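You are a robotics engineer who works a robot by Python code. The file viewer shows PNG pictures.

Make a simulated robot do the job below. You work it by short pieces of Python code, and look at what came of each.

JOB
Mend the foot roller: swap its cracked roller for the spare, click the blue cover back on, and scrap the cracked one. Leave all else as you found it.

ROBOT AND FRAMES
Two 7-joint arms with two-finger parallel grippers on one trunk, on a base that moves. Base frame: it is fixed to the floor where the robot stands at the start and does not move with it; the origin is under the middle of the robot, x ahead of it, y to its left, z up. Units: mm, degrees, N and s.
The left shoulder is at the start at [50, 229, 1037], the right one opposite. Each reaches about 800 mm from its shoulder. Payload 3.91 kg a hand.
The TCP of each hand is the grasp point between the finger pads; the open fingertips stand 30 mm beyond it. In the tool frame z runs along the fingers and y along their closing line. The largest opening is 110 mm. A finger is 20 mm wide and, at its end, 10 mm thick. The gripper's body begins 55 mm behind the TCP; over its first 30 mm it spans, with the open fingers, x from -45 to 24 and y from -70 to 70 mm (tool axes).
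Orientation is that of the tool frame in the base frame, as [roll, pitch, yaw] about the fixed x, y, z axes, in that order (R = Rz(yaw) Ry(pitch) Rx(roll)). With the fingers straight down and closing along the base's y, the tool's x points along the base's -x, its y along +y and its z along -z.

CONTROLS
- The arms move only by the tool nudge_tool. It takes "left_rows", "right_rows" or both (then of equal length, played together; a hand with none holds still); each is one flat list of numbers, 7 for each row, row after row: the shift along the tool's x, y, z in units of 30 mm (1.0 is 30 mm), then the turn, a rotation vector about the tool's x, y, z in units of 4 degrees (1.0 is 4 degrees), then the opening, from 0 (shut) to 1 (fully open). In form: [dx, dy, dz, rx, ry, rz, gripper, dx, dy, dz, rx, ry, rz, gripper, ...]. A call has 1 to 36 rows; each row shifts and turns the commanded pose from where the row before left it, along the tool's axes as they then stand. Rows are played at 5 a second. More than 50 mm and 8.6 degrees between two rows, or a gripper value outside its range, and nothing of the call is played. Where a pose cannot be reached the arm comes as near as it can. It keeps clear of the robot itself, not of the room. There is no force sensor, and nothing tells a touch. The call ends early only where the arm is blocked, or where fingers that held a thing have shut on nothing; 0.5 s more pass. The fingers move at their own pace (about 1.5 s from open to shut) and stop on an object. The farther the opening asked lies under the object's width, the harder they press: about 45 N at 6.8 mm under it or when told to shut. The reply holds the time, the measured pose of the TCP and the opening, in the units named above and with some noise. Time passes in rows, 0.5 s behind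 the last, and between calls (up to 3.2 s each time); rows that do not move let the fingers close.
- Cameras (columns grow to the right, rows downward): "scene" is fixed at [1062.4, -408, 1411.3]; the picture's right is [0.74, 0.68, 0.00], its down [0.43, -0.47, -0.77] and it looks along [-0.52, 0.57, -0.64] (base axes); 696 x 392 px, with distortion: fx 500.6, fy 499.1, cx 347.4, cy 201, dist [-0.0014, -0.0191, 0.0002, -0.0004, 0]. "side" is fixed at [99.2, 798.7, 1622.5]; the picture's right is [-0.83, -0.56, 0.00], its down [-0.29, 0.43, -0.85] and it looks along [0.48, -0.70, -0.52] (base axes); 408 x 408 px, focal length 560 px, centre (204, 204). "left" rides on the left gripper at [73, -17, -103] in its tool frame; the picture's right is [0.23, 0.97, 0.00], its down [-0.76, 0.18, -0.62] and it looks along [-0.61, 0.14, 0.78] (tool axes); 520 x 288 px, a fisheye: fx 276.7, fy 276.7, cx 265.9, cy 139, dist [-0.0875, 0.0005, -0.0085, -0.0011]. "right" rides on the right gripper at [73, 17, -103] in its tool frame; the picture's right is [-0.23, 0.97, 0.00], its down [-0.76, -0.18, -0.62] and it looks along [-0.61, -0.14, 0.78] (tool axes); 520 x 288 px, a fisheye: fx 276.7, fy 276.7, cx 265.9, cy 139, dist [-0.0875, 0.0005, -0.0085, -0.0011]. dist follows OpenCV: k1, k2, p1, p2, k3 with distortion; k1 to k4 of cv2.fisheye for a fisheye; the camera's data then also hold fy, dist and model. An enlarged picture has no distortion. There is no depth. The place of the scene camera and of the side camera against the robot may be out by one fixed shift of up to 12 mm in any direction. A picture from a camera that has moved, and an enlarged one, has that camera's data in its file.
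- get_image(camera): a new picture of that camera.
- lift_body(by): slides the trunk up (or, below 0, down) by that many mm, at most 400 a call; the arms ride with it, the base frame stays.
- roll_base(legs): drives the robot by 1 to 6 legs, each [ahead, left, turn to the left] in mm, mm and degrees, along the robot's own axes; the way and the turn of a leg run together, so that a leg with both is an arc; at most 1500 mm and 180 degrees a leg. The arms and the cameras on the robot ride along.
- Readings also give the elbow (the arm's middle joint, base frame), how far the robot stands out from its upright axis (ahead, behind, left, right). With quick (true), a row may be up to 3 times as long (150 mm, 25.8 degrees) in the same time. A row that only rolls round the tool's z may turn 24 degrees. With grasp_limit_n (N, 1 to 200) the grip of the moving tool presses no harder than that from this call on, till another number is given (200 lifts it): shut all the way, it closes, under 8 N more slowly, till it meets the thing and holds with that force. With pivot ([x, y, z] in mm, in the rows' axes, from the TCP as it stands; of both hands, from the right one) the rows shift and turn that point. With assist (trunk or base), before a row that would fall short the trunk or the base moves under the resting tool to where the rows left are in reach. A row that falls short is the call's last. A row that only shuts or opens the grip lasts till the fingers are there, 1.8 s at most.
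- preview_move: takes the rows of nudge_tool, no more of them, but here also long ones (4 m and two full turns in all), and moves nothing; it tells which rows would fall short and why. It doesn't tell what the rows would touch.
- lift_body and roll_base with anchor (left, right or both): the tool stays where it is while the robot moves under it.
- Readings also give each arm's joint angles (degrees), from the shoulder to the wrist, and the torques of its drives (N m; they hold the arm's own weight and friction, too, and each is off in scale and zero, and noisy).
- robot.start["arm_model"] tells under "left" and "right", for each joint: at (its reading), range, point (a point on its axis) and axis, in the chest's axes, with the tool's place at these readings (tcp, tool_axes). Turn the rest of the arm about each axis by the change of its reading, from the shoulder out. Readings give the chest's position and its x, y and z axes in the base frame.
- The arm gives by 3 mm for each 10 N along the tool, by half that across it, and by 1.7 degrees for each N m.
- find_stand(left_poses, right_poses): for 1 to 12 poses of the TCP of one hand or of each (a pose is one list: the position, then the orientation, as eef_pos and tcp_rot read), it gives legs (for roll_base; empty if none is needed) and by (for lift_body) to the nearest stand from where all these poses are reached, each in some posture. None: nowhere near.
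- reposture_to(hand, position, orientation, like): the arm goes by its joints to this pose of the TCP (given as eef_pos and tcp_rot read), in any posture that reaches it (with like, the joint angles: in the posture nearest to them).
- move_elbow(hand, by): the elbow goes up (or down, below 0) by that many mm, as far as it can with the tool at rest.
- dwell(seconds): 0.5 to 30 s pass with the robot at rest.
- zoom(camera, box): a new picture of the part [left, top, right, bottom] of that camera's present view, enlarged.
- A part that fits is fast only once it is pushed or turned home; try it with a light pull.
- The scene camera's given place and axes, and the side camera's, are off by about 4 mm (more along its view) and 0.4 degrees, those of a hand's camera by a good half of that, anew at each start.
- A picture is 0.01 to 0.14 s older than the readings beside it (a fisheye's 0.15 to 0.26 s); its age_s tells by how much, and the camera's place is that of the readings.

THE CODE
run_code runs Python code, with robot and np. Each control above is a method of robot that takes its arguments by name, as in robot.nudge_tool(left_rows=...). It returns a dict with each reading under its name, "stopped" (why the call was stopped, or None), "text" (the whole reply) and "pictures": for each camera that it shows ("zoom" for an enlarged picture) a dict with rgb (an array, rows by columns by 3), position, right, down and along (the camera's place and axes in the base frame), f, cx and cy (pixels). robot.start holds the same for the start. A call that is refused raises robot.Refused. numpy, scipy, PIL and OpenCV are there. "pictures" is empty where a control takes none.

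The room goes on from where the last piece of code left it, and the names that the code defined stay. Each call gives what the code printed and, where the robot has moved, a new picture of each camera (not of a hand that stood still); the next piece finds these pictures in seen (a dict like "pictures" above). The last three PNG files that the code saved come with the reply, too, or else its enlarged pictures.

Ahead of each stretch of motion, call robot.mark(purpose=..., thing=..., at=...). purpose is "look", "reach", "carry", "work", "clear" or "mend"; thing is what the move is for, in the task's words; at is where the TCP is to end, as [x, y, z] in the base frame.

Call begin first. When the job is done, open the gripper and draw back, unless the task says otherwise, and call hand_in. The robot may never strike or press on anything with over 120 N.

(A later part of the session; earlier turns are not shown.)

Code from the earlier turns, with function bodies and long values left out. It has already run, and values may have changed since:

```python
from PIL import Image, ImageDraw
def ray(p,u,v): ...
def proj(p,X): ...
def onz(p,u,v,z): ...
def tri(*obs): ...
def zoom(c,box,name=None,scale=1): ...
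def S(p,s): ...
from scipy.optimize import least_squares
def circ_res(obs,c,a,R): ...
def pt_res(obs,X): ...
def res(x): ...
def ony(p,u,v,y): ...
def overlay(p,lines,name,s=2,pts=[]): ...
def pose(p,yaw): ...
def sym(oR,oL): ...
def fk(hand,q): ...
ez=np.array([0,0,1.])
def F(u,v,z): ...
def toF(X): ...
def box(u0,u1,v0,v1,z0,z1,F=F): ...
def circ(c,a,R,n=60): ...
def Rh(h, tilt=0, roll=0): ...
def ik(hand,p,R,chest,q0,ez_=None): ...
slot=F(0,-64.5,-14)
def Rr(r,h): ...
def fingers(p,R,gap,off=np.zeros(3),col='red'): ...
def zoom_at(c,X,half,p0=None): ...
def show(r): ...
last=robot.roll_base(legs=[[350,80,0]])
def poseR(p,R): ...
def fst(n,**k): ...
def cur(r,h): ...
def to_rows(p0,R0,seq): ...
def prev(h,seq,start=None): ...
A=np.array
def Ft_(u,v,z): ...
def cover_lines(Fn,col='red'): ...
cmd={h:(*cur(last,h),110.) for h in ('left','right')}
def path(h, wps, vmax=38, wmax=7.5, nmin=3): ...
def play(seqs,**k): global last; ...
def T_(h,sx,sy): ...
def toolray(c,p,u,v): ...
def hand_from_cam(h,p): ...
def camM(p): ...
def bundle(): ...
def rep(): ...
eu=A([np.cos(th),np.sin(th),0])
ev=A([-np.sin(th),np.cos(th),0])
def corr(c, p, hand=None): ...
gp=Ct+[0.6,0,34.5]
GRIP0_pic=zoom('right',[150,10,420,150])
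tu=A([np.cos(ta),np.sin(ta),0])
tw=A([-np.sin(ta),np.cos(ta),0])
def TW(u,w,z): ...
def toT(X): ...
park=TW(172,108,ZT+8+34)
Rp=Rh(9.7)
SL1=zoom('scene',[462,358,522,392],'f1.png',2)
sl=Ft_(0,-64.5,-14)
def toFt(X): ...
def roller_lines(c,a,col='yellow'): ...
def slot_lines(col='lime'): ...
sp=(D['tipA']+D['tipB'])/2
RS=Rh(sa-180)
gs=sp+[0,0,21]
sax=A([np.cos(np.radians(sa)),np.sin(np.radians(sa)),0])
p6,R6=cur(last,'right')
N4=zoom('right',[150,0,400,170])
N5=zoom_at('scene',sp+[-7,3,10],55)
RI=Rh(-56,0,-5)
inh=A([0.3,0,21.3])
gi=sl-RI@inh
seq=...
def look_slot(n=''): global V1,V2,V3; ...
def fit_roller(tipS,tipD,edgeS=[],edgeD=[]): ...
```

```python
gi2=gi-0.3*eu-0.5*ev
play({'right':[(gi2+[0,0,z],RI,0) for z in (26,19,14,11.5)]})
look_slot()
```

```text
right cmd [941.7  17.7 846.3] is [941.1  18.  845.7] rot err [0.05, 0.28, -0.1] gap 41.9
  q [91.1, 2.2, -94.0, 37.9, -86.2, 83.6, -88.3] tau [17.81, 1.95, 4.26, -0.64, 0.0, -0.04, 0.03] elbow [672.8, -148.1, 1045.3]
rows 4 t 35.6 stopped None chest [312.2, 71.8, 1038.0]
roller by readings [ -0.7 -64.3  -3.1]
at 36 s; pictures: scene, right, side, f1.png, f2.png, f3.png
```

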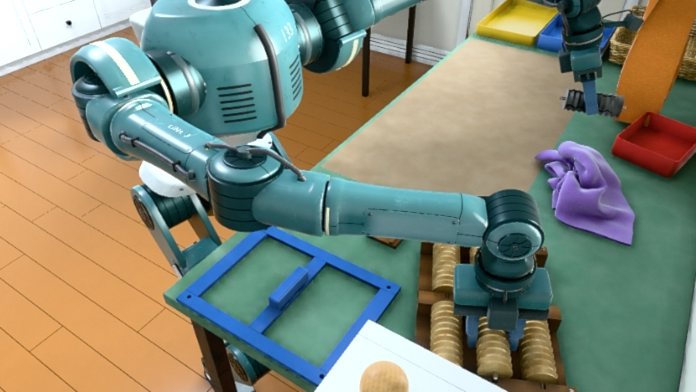

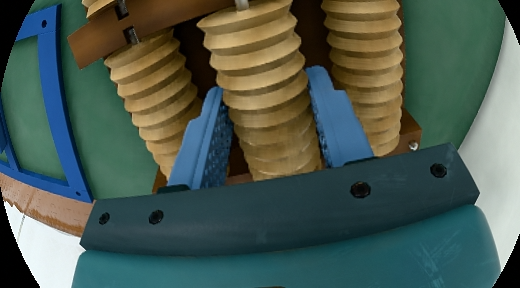

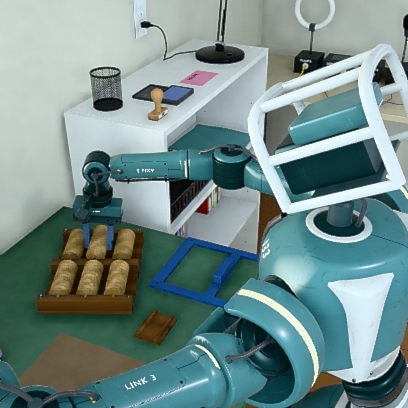

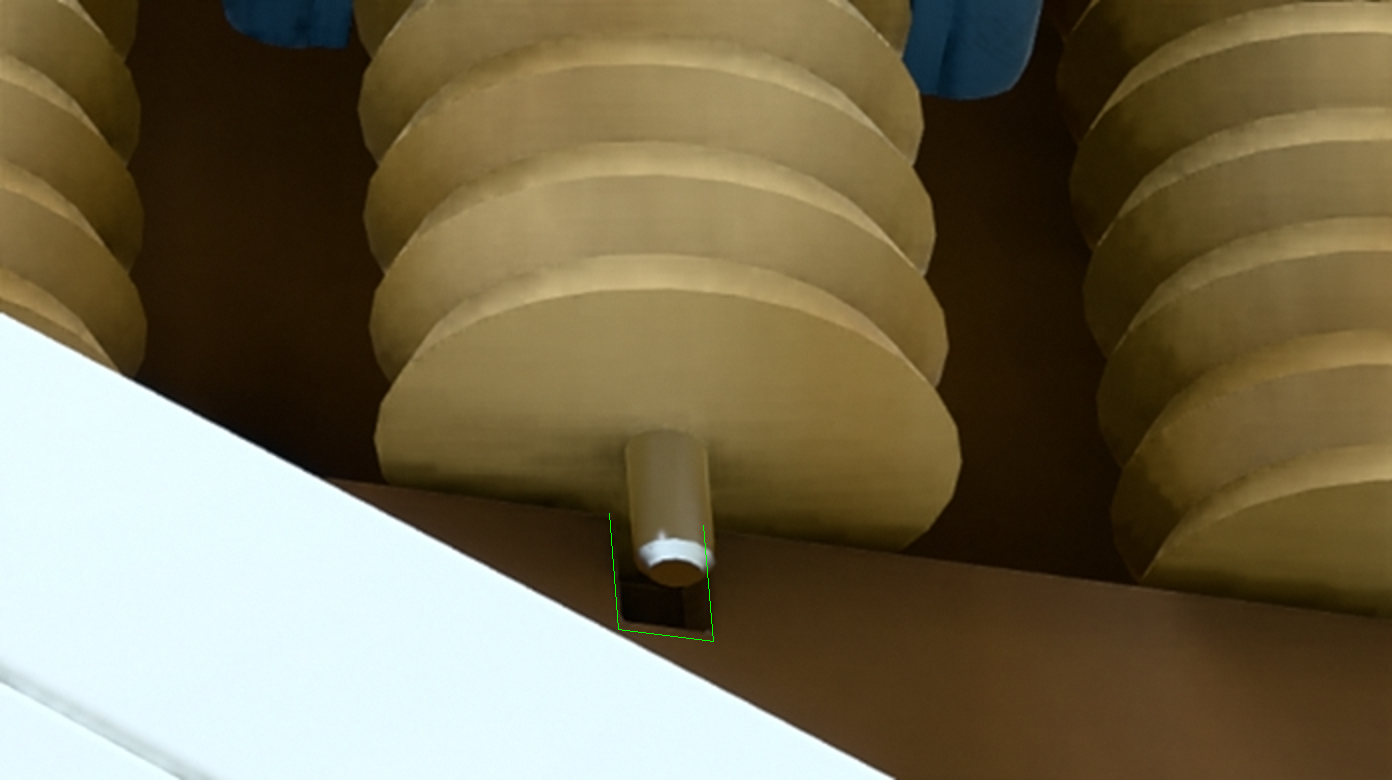

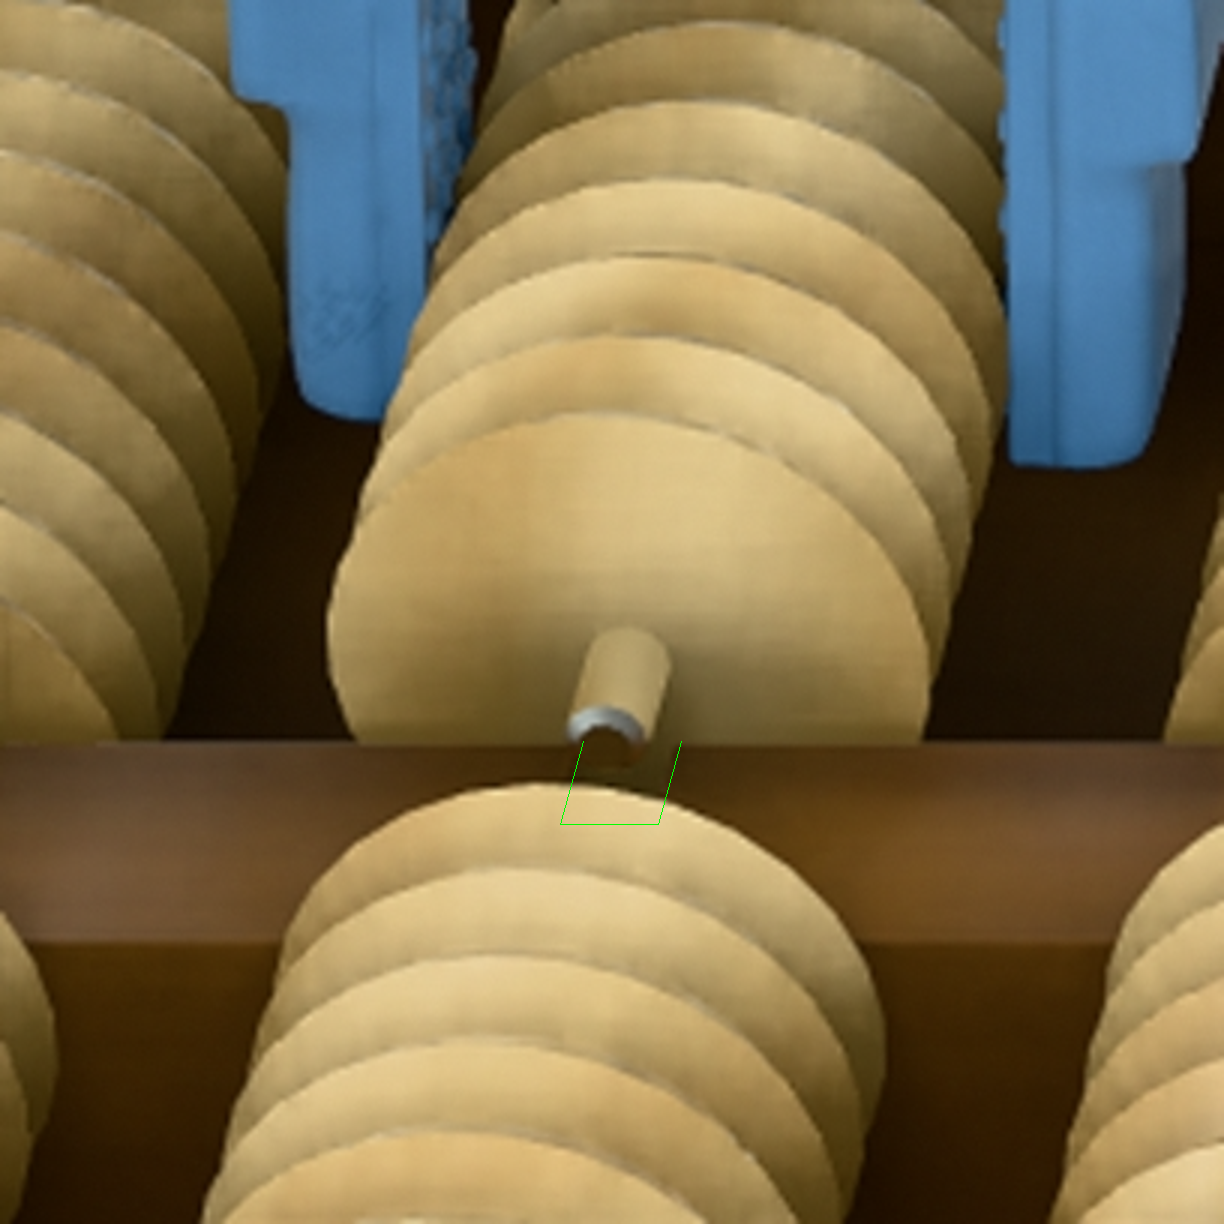

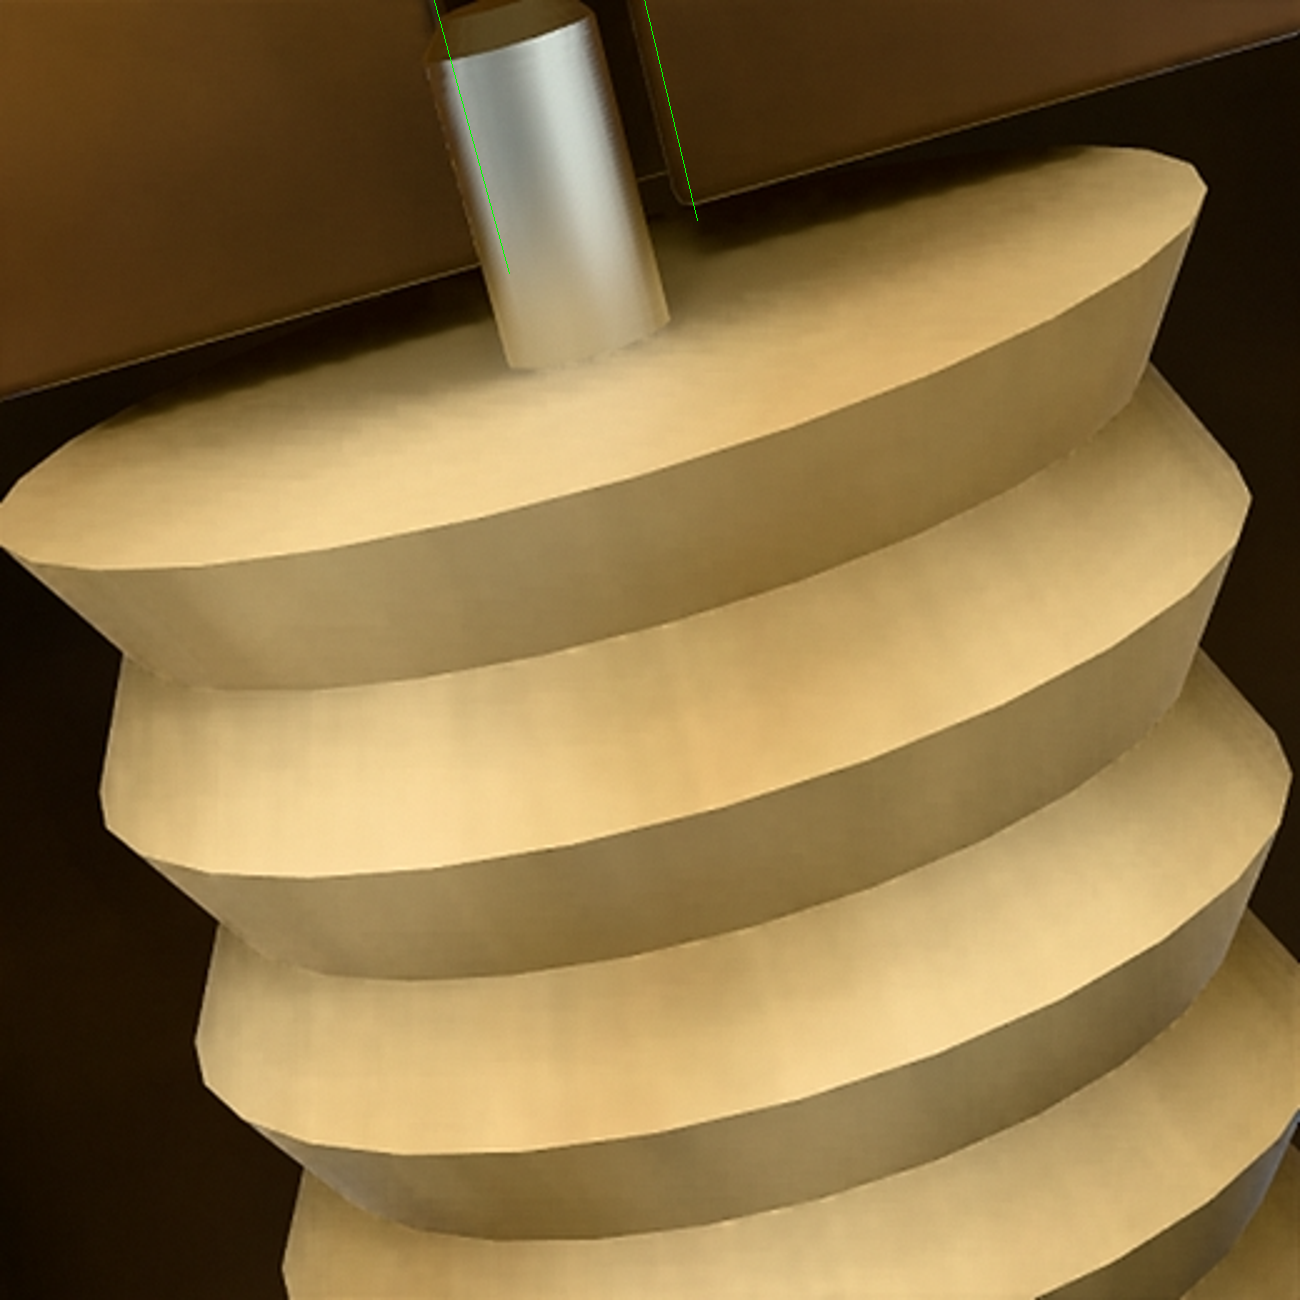

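```python
x=fit_roller((677,572),(605,745))
if abs(x[0])<0.8 and abs(x[1]+64.5)<1.2:
    gi3=gi2-0.6*x[0]*eu-0.6*(x[1]+64.5)*ev
    zf=11.5-(x[2]+14)-0.7
    play({'right':[(gi3+[0,0,z],RI,0) for z in np.linspace(11.5,zf,6)[1:]]})
    look_slot()
```

```text
u,v,z [0.22, -64.59, -3.12] yaw -0.07 pitch 0.2 [0.0, 0.0, 0.0, 0.0]
right cmd [941.6  17.6 834.8] is [940.   18.6 835.1] rot err [0.11, 0.19, -0.1] gap 41.9
  q [90.2, 2.0, -94.3, 37.7, -86.6, 82.6, -88.3] tau [17.18, 1.85, 4.39, -0.42, 0.15, -0.01, 0.01] elbow [671.4, -150.3, 1036.6]
rows 5 t 36.8 stopped None chest [312.2, 71.7, 1038.0]
roller by readings [ -1.3 -63.2 -13.7]
at 37 s; pictures: scene, right, side, f1.png, f2.png, f3.png
```

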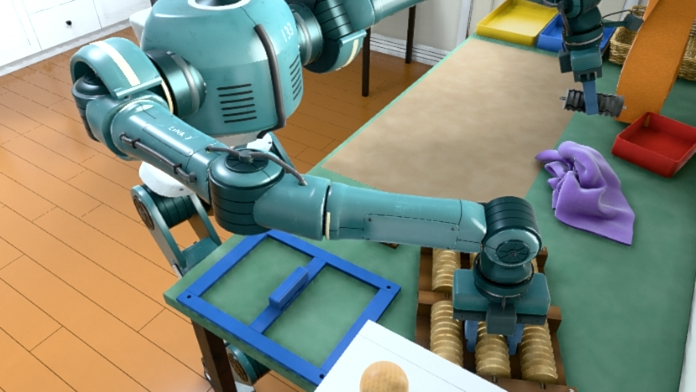

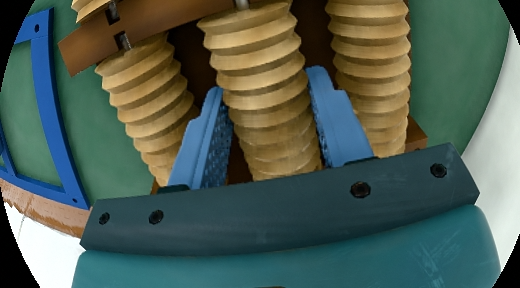

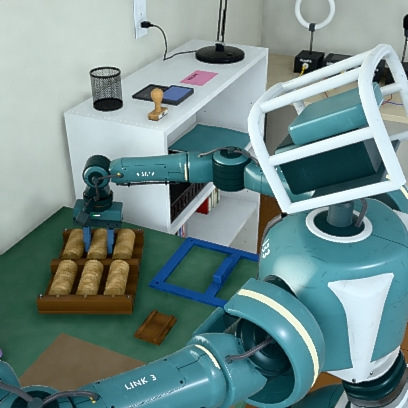

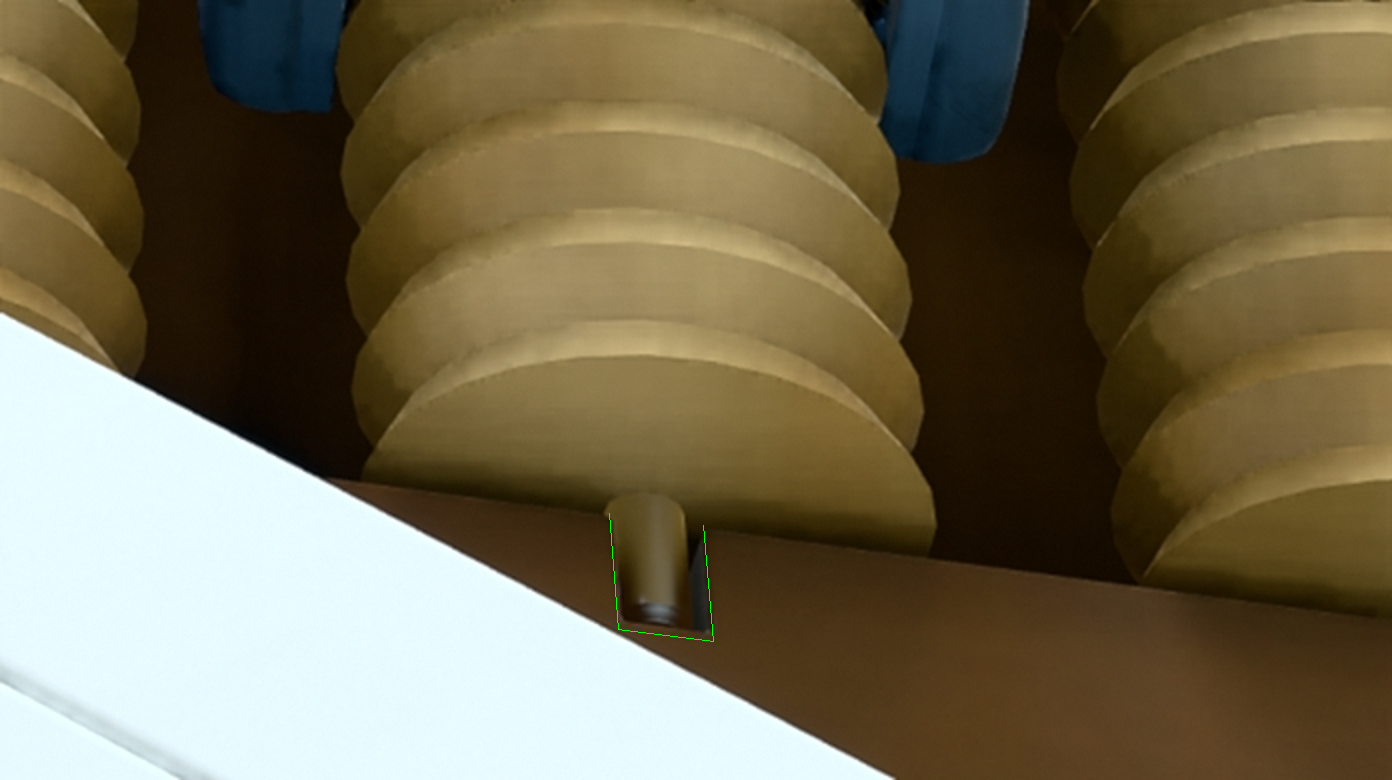

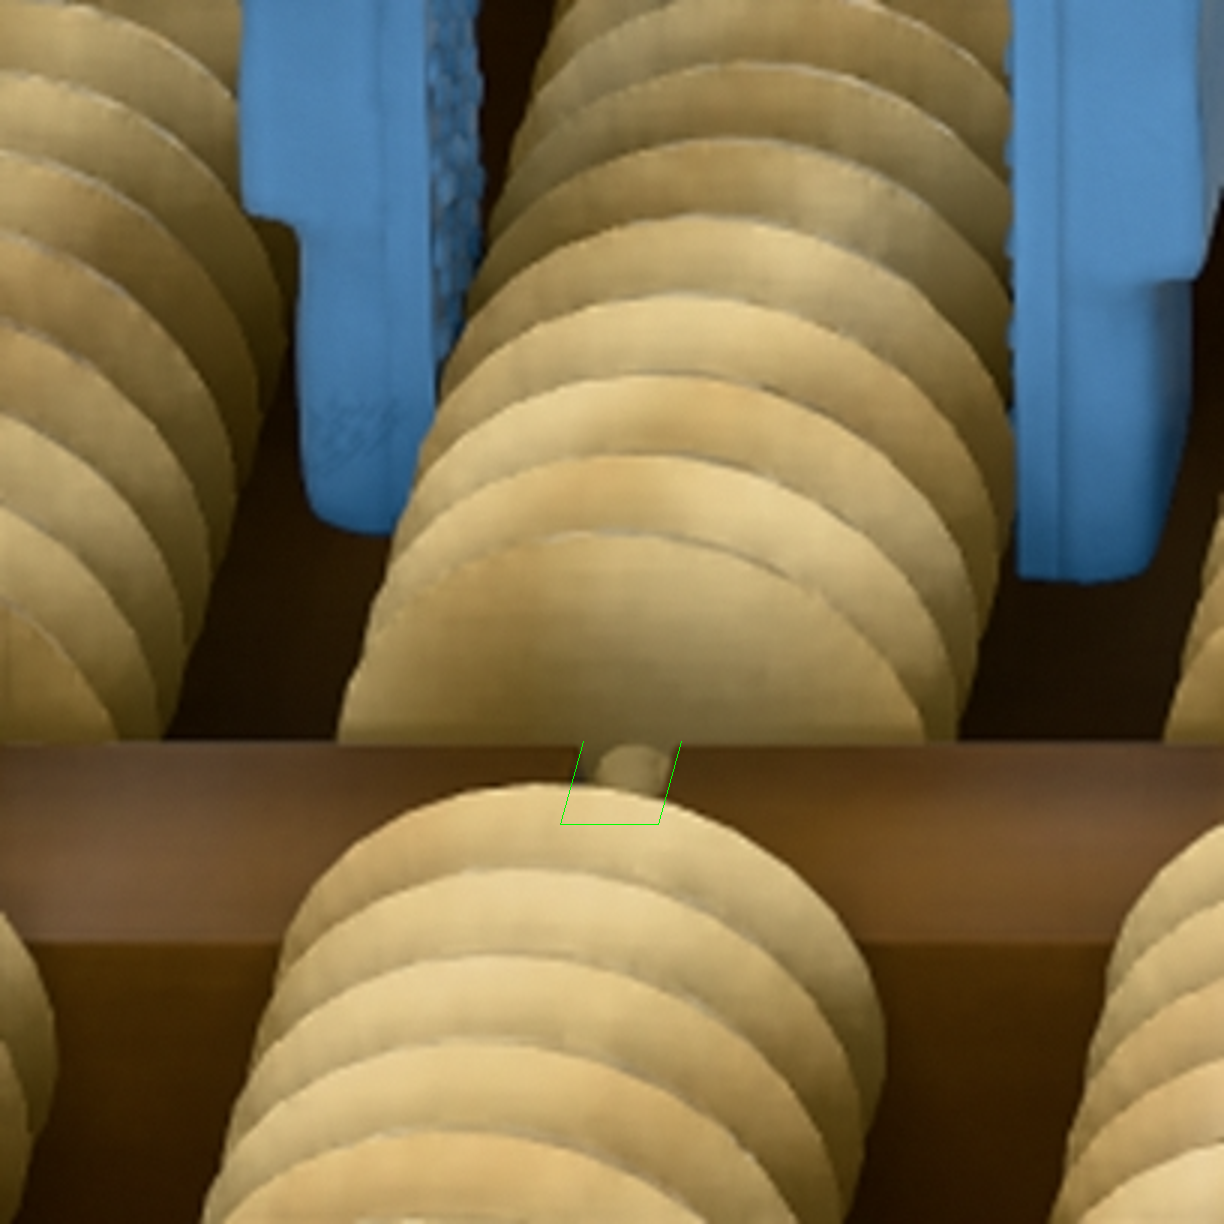

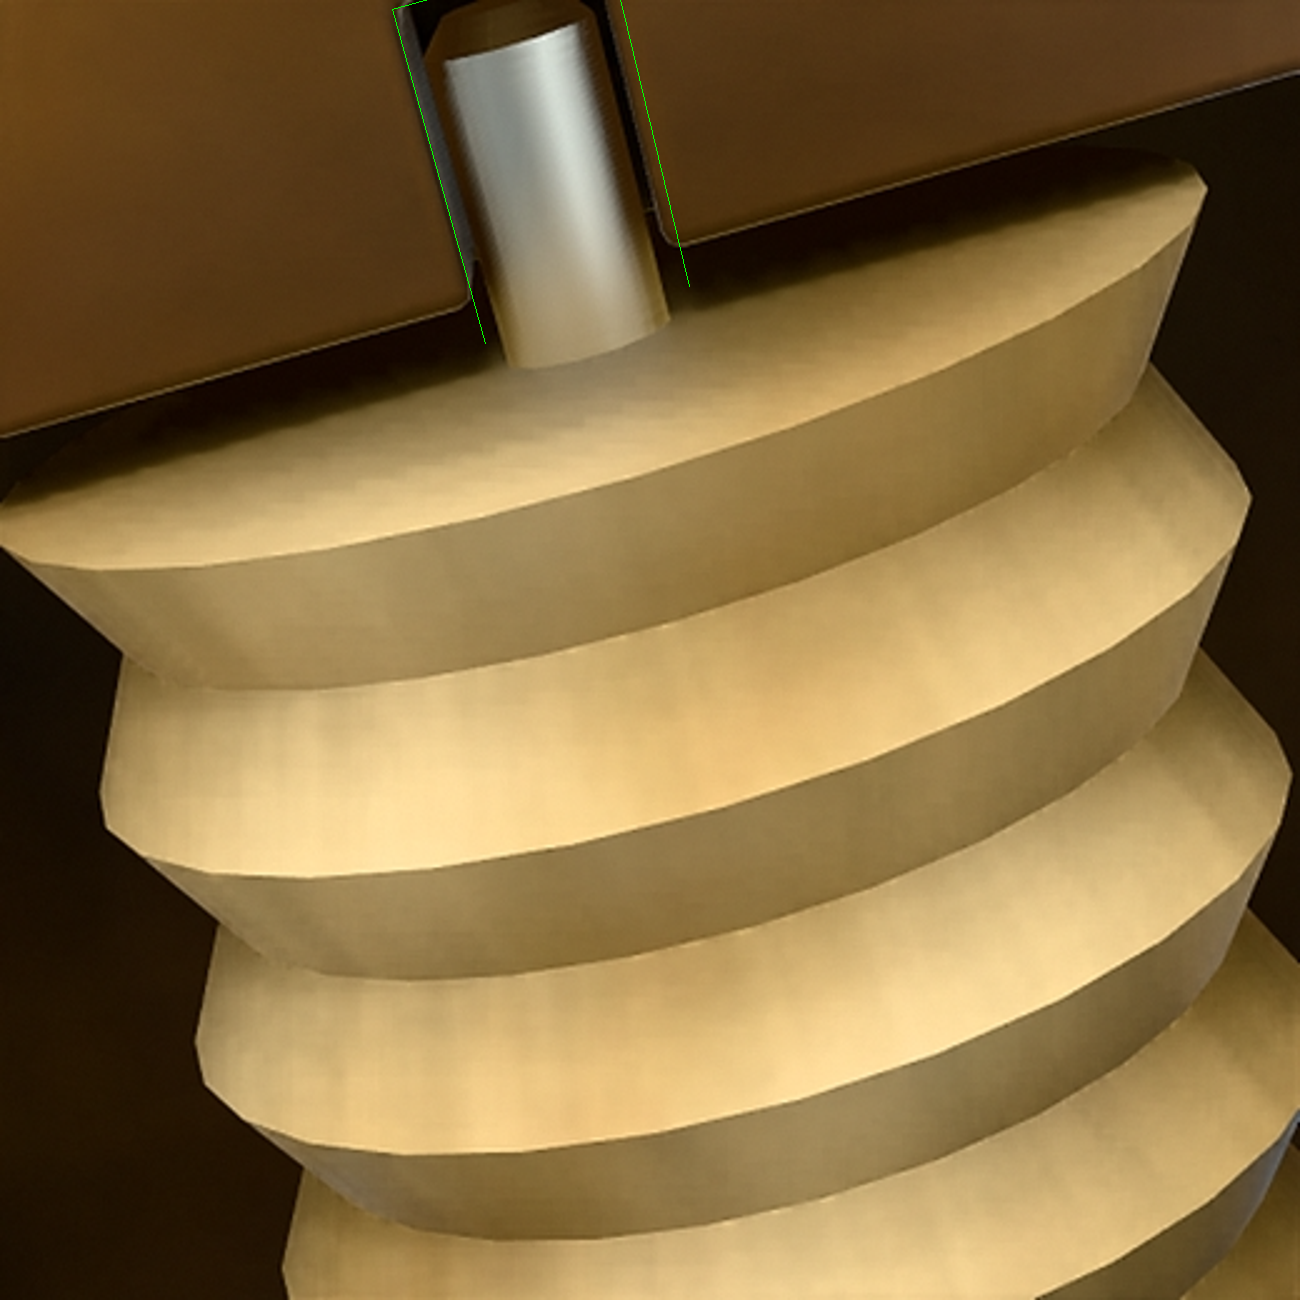

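```python
c0=cmd['right'][0].copy()
robot.mark(purpose='work',thing='spare roller',at=[float(x) for x in c0-[0,0,1]])
play({'right':[(c0-[0,0,z],RI,0) for z in (1.8,3.5)]})
SL2=zoom('scene',[462,358,522,392])
Image.fromarray(np.vstack([SL1['rgb'],SL2['rgb']])).resize((1044,1170),Image.BICUBIC).save('f1.png')
zoom('side',[55,222,145,290],'f2.png',3);
```

```text
right cmd [941.6  17.6 831.3] is [941.6  20.4 834. ] rot err [0.03, 0.14, -0.1] gap 41.9
  q [90.0, 2.0, -94.3, 37.6, -86.6, 82.4, -88.4] tau [14.4, 1.32, 3.91, -0.9, 0.12, -0.14, -0.04] elbow [672.4, -148.9, 1037.0]
rows 2 t 37.3 stopped None chest [311.9, 71.7, 1038.0]
at 37 s; pictures: scene, side, f1.png, f2.png
```

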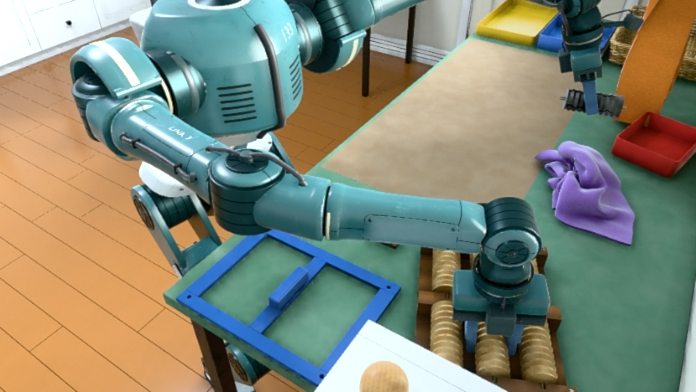

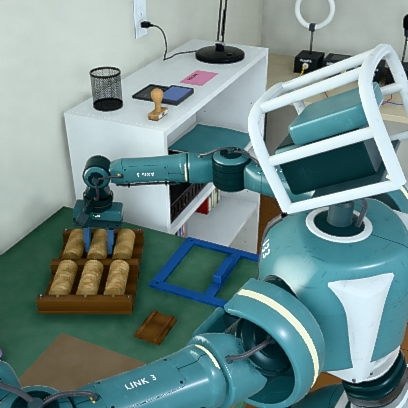

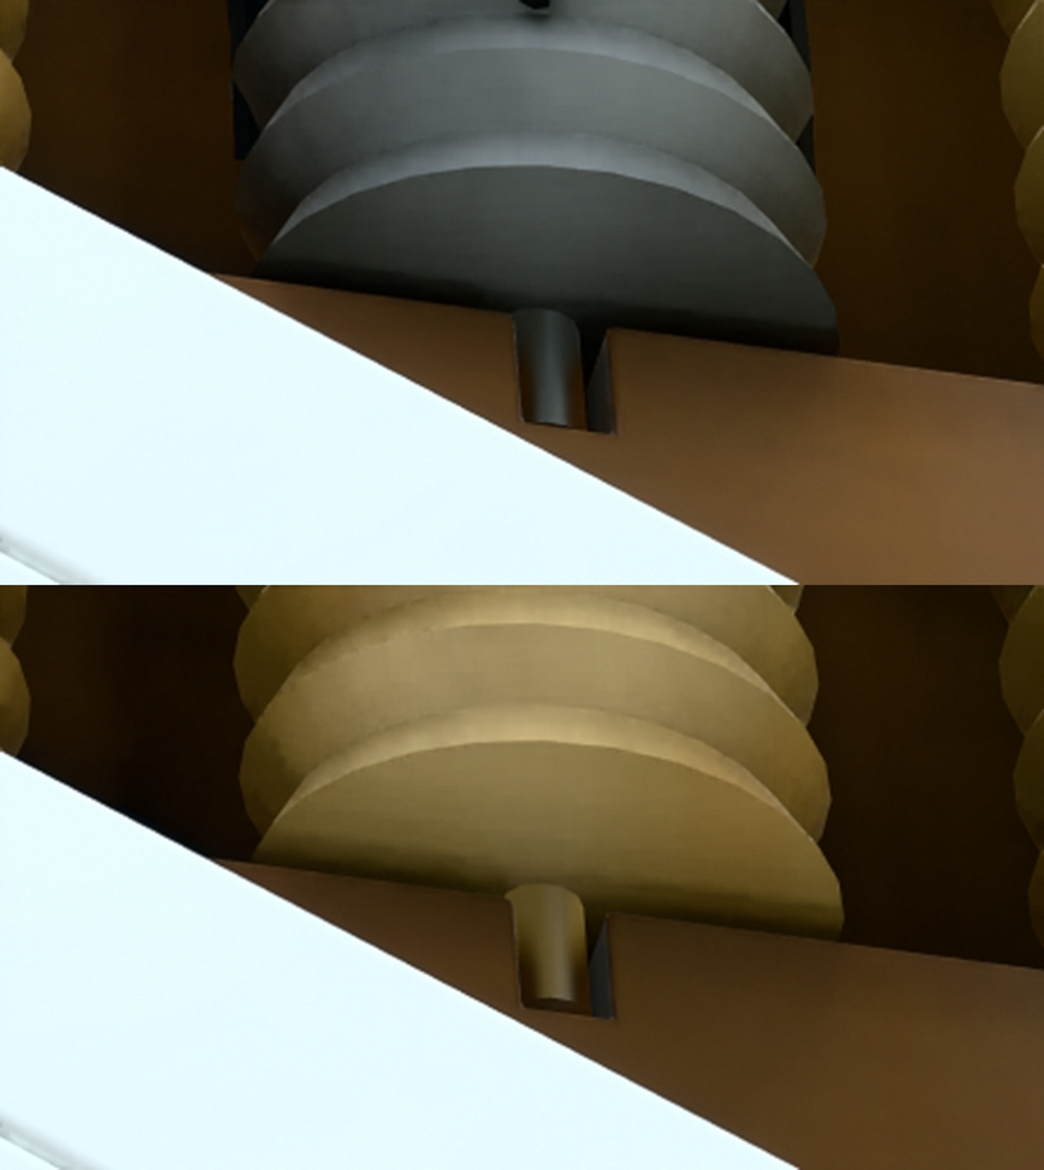

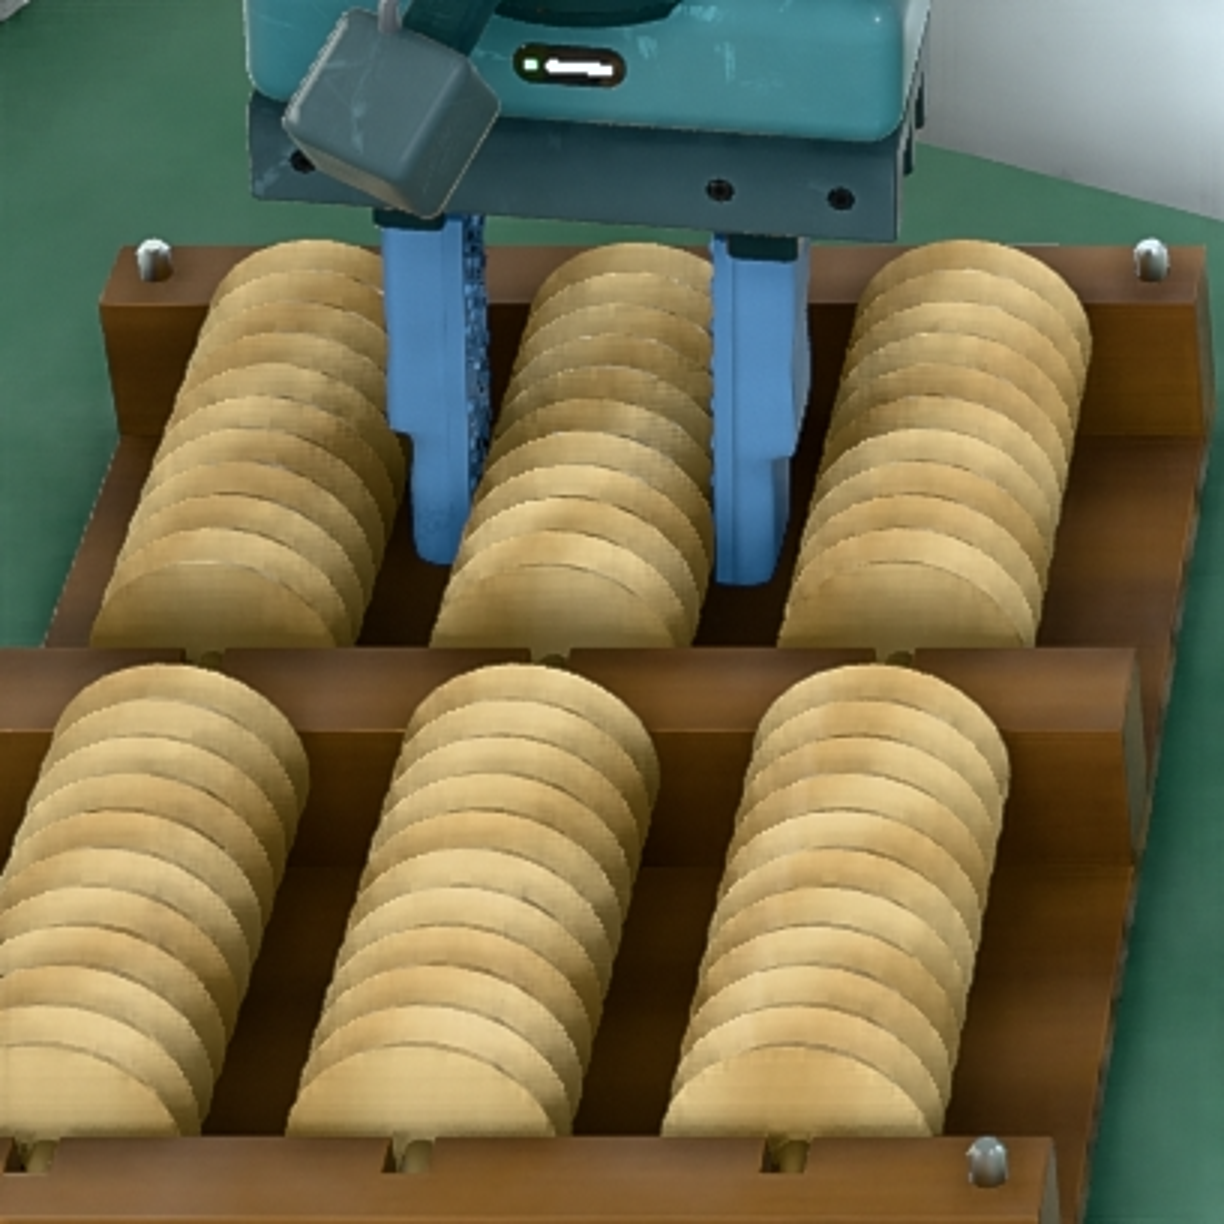

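```python
robot.mark(purpose='clear',thing='spare roller',at=[float(x) for x in c0-45*RI[:,2]])
c1=c0-[0,0,1]
play({'right':[(c1,RI,0),(c1,RI,49)]})
assert 45.5<last['right_finger_gap']<52
sA=[(c1-d*RI[:,2],RI,49) for d in (7,20,38)]
robot.mark(purpose='reach',thing='blue cover',at=[float(x) for x in park])
sv=cmd['right'];cmd['right']=sA[-1]
sB=path('right',[(A([905,8,895.]),Rh(-50,0,-4),56),(park+[45,16,72],Rh(3),96),(park+[0,0,30],Rp,96)],vmax=36)
cmd['right']=sv
play({'right':sA+sB})
zoom('scene',[400,215,600,392],'f1.png',2)
Cp=park-[0,0,34]-0*tu
def Fp(u,v,z): return Cp+u*tw-v*tu+z*ez
U1=zoom('right',[130,10,430,150]);overlay(corr('right',U1,cur(last,'right')),cover_lines(Fp),'f2.png',2.5)
U2=zoom('scene',[150,215,450,392]);overlay(corr('scene',U2),cover_lines(Fp),'f3.png',2)
```

```text
right cmd [941.6  17.6 833.8] is [941.3  20.3 833.9] rot err [-0.0, 0.0, 0.3] gap 48.8
  q [90.0, 2.2, -94.3, 38.1, -86.6, 82.4, -88.5] tau [16.51, 1.94, 4.23, -0.51, 0.05, 0.04, 0.03] elbow [672.8, -148.2, 1036.5]
rows 2 t 38.1 stopped None chest [312.1, 71.8, 1037.9]
right cmd [653.1 -91.3 851.6] is [652.4 -90.9 852.8] rot err [0.1, 0.02, 0.2] gap 96.0
  q [95.5, 50.0, -94.6, 129.2, -87.5, 87.3, -110.9] tau [8.89, 1.23, 5.82, -0.53, 0.11, 0.15, 0.03] elbow [577.2, -382.1, 1055.9]
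rows 15 t 41.6 stopped None chest [312.4, 71.4, 1036.5]
at 42 s; pictures: scene, right, side, f1.png, f2.png, f3.png
```

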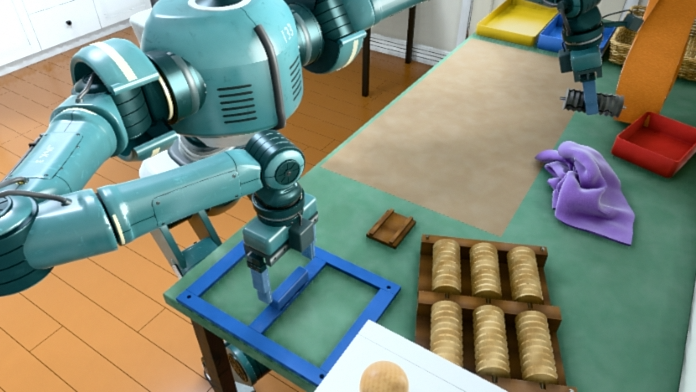

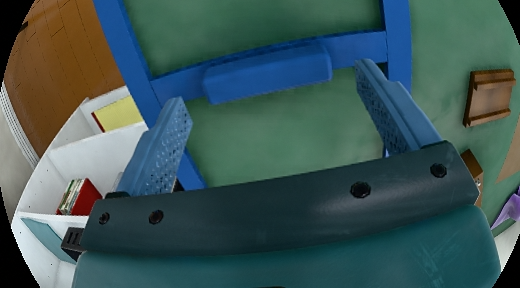

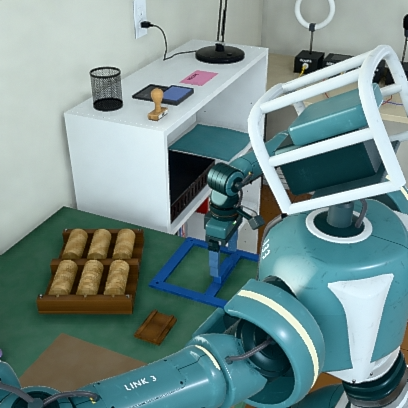

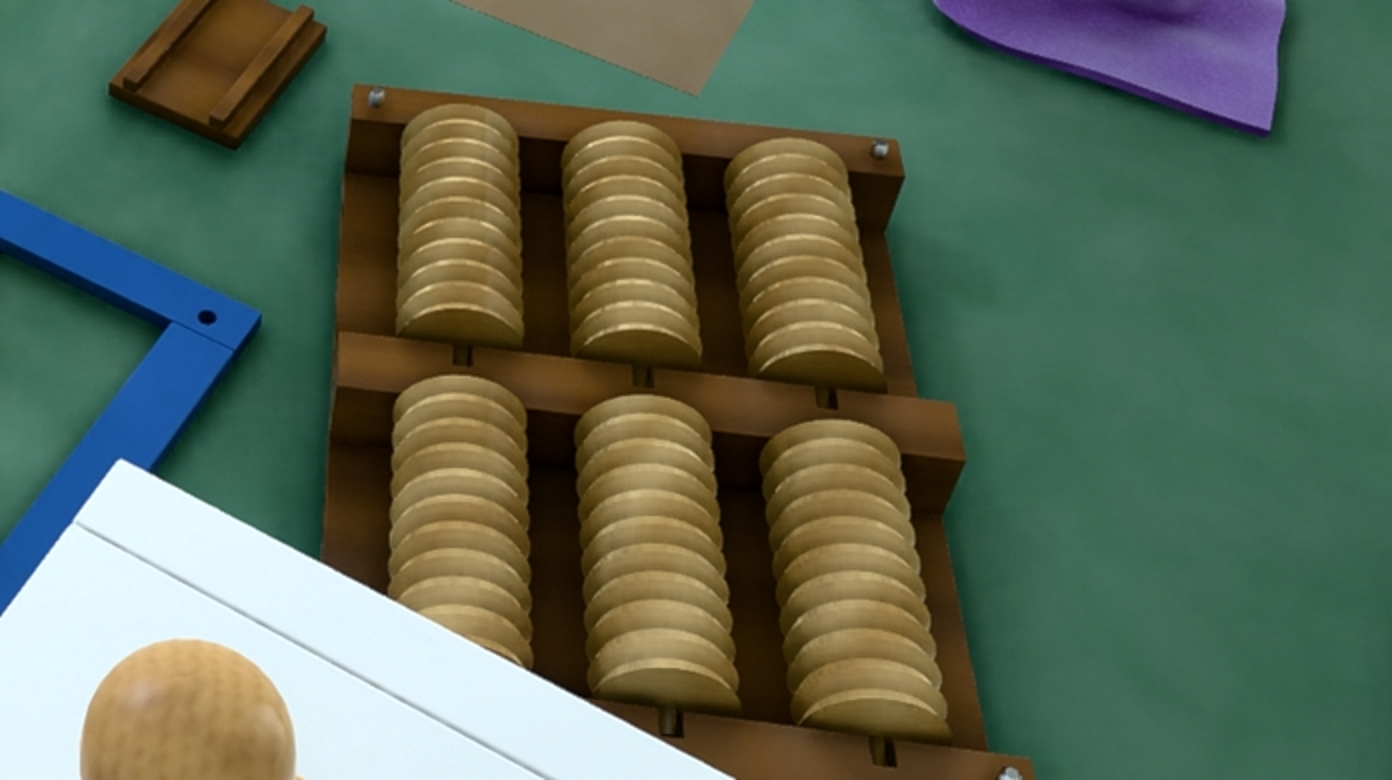

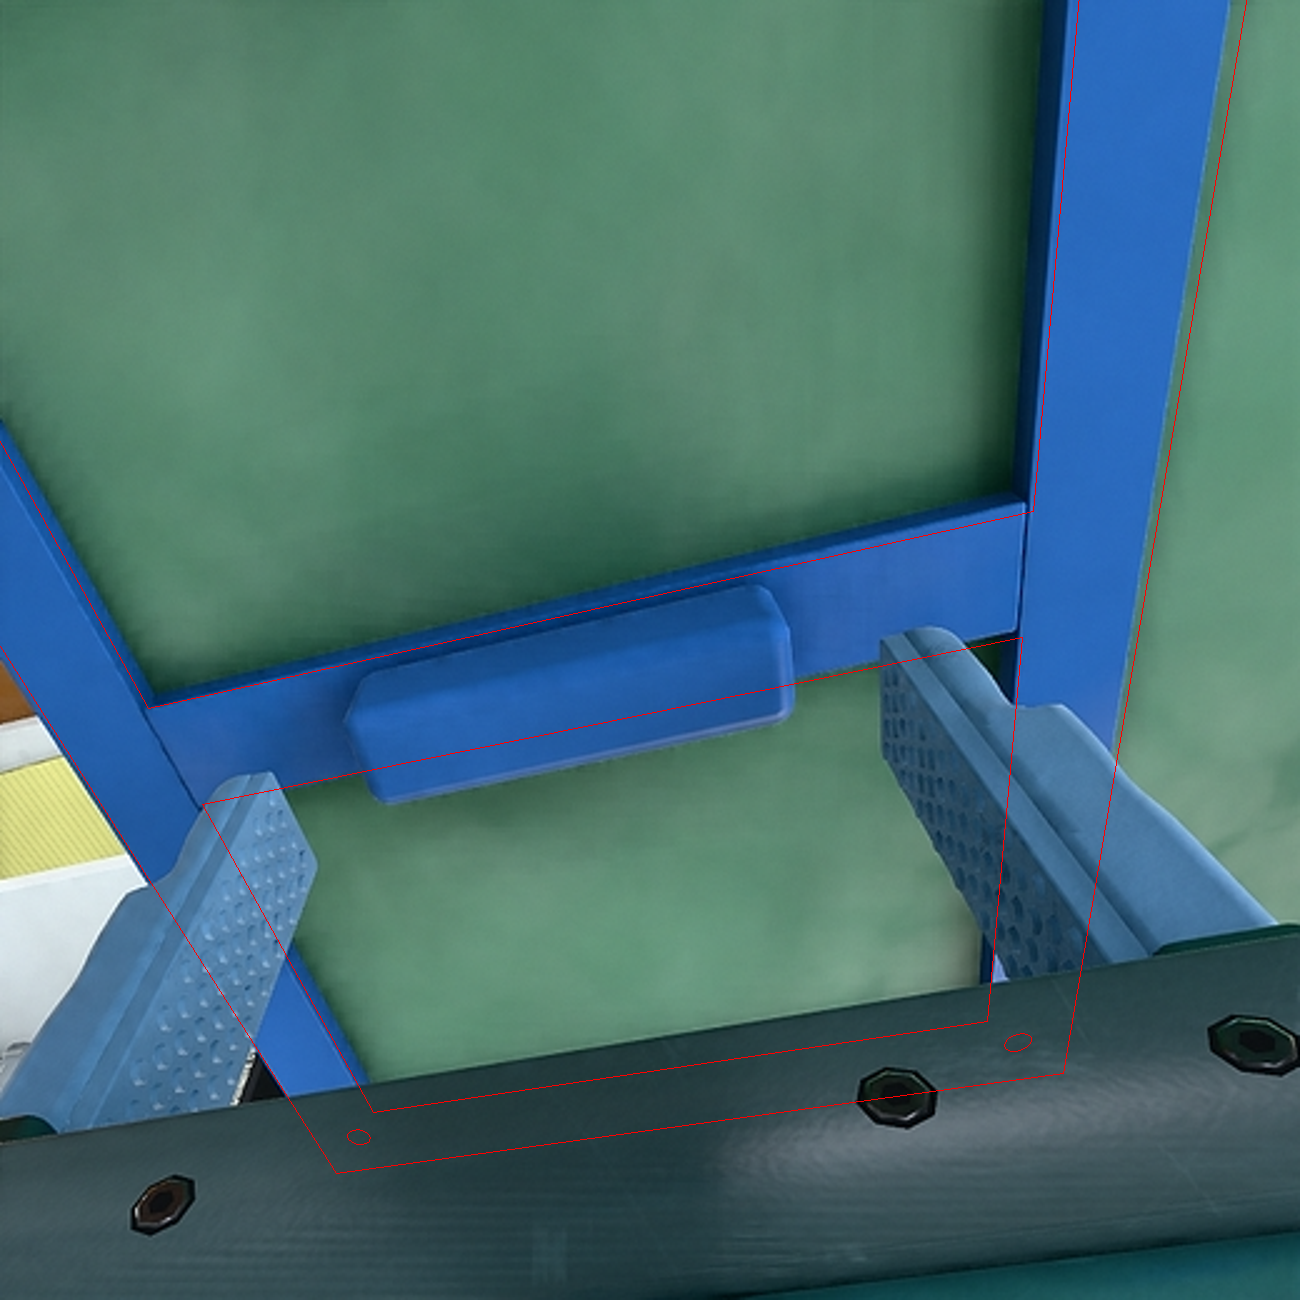

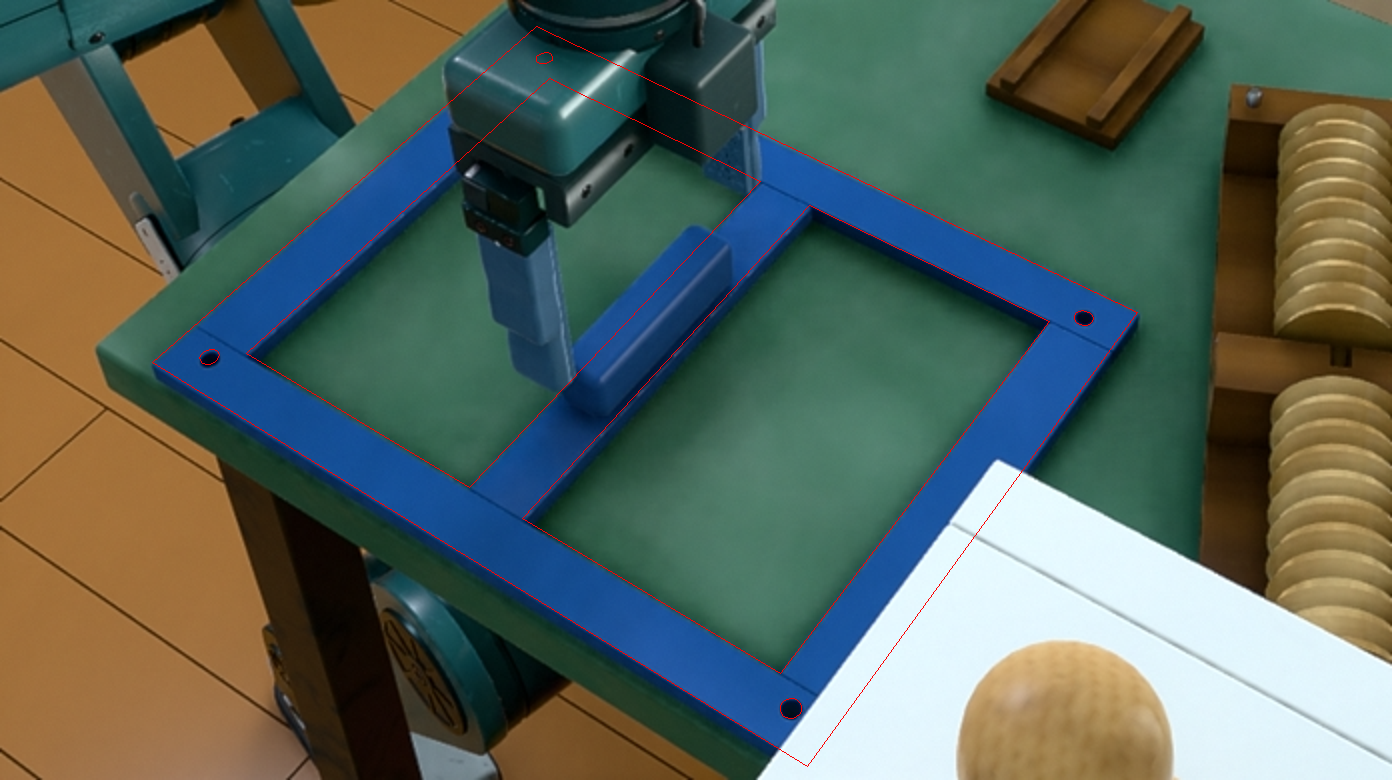

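```python
pg=park+[0.4,0,-1.0]
play({'right':path('right',[(pg,Rp,92)],vmax=14)+[(pg,Rp,0)]})
assert 77<last['right_finger_gap']<82
GRIP1_pic=zoom('right',[150,10,420,150])
robot.mark(purpose='carry',thing='blue cover',at=[float(x) for x in gp])
seq=path('right',[(park+[3,2,52],Rh(9),0),(park+[30,18,84],Rh(3),0),((gp+park)/2*A([1,1,0])+[0,0,912],Rh(-23),0),(gp+[-6,-4,40],Rh(-55.5),0),(gp+[0,0,14],Rh(-56),0)],vmax=30,wmax=6)
print(A([s[0] for s in seq]))
play({'right':seq})
GRIP2_pic=zoom('right',[150,10,420,150])
Image.fromarray(np.hstack([GRIP0_pic['rgb'],GRIP1_pic['rgb'],GRIP2_pic['rgb']])).save('f3.png')
W1=zoom('scene',[400,215,600,392],'f1.png',2);W2=zoom('side',[28,210,158,340],'f2.png',3)
```

```text
right cmd [653.5 -91.3 820.6] is [653.2 -91.  820. ] rot err [0.1, 0.02, 0.2] gap 79.5
  q [91.5, 49.6, -97.1, 128.8, -92.9, 84.6, -110.6] tau [9.38, 1.31, 5.83, -0.14, 0.08, 0.11, -0.02] elbow [579.4, -382.3, 1039.2]
rows 4 t 43.6 stopped None chest [312.4, 71.4, 1036.5]
[[653.6 -91.2 832.9]
 [654.5 -90.5 855.4]
 [660.2 -86.8 884.8]
 [683.5 -73.1 905.7]
 [706.4 -58.4 908.6]
 [731.2 -42.  910.6]
 [756.7 -24.8 911.7]
 [781.8  -8.2 912. ]
 [808.9   9.3 911.7]
 [838.   28.1 910.7]
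 [865.8  45.8 908.8]
 [888.5  60.4 905.8]
 [901.3  68.8 902.3]
 [906.   71.9 887.4]
 [907.6  73.  876.1]]
right cmd [907.6  73.  876.1] is [905.7  74.2 876.6] rot err [-0.03, 0.22, 0.4] gap 79.5
  q [95.0, -5.6, -95.5, 35.7, -82.2, 90.7, -83.4] tau [16.64, 2.29, 4.09, -1.01, 0.07, 0.11, -0.06] elbow [666.8, -107.8, 1063.6]
rows 15 t 47.0 stopped None chest [312.5, 71.4, 1036.7]
at 47 s; pictures: scene, right, side, f3.png, f1.png, f2.png
```

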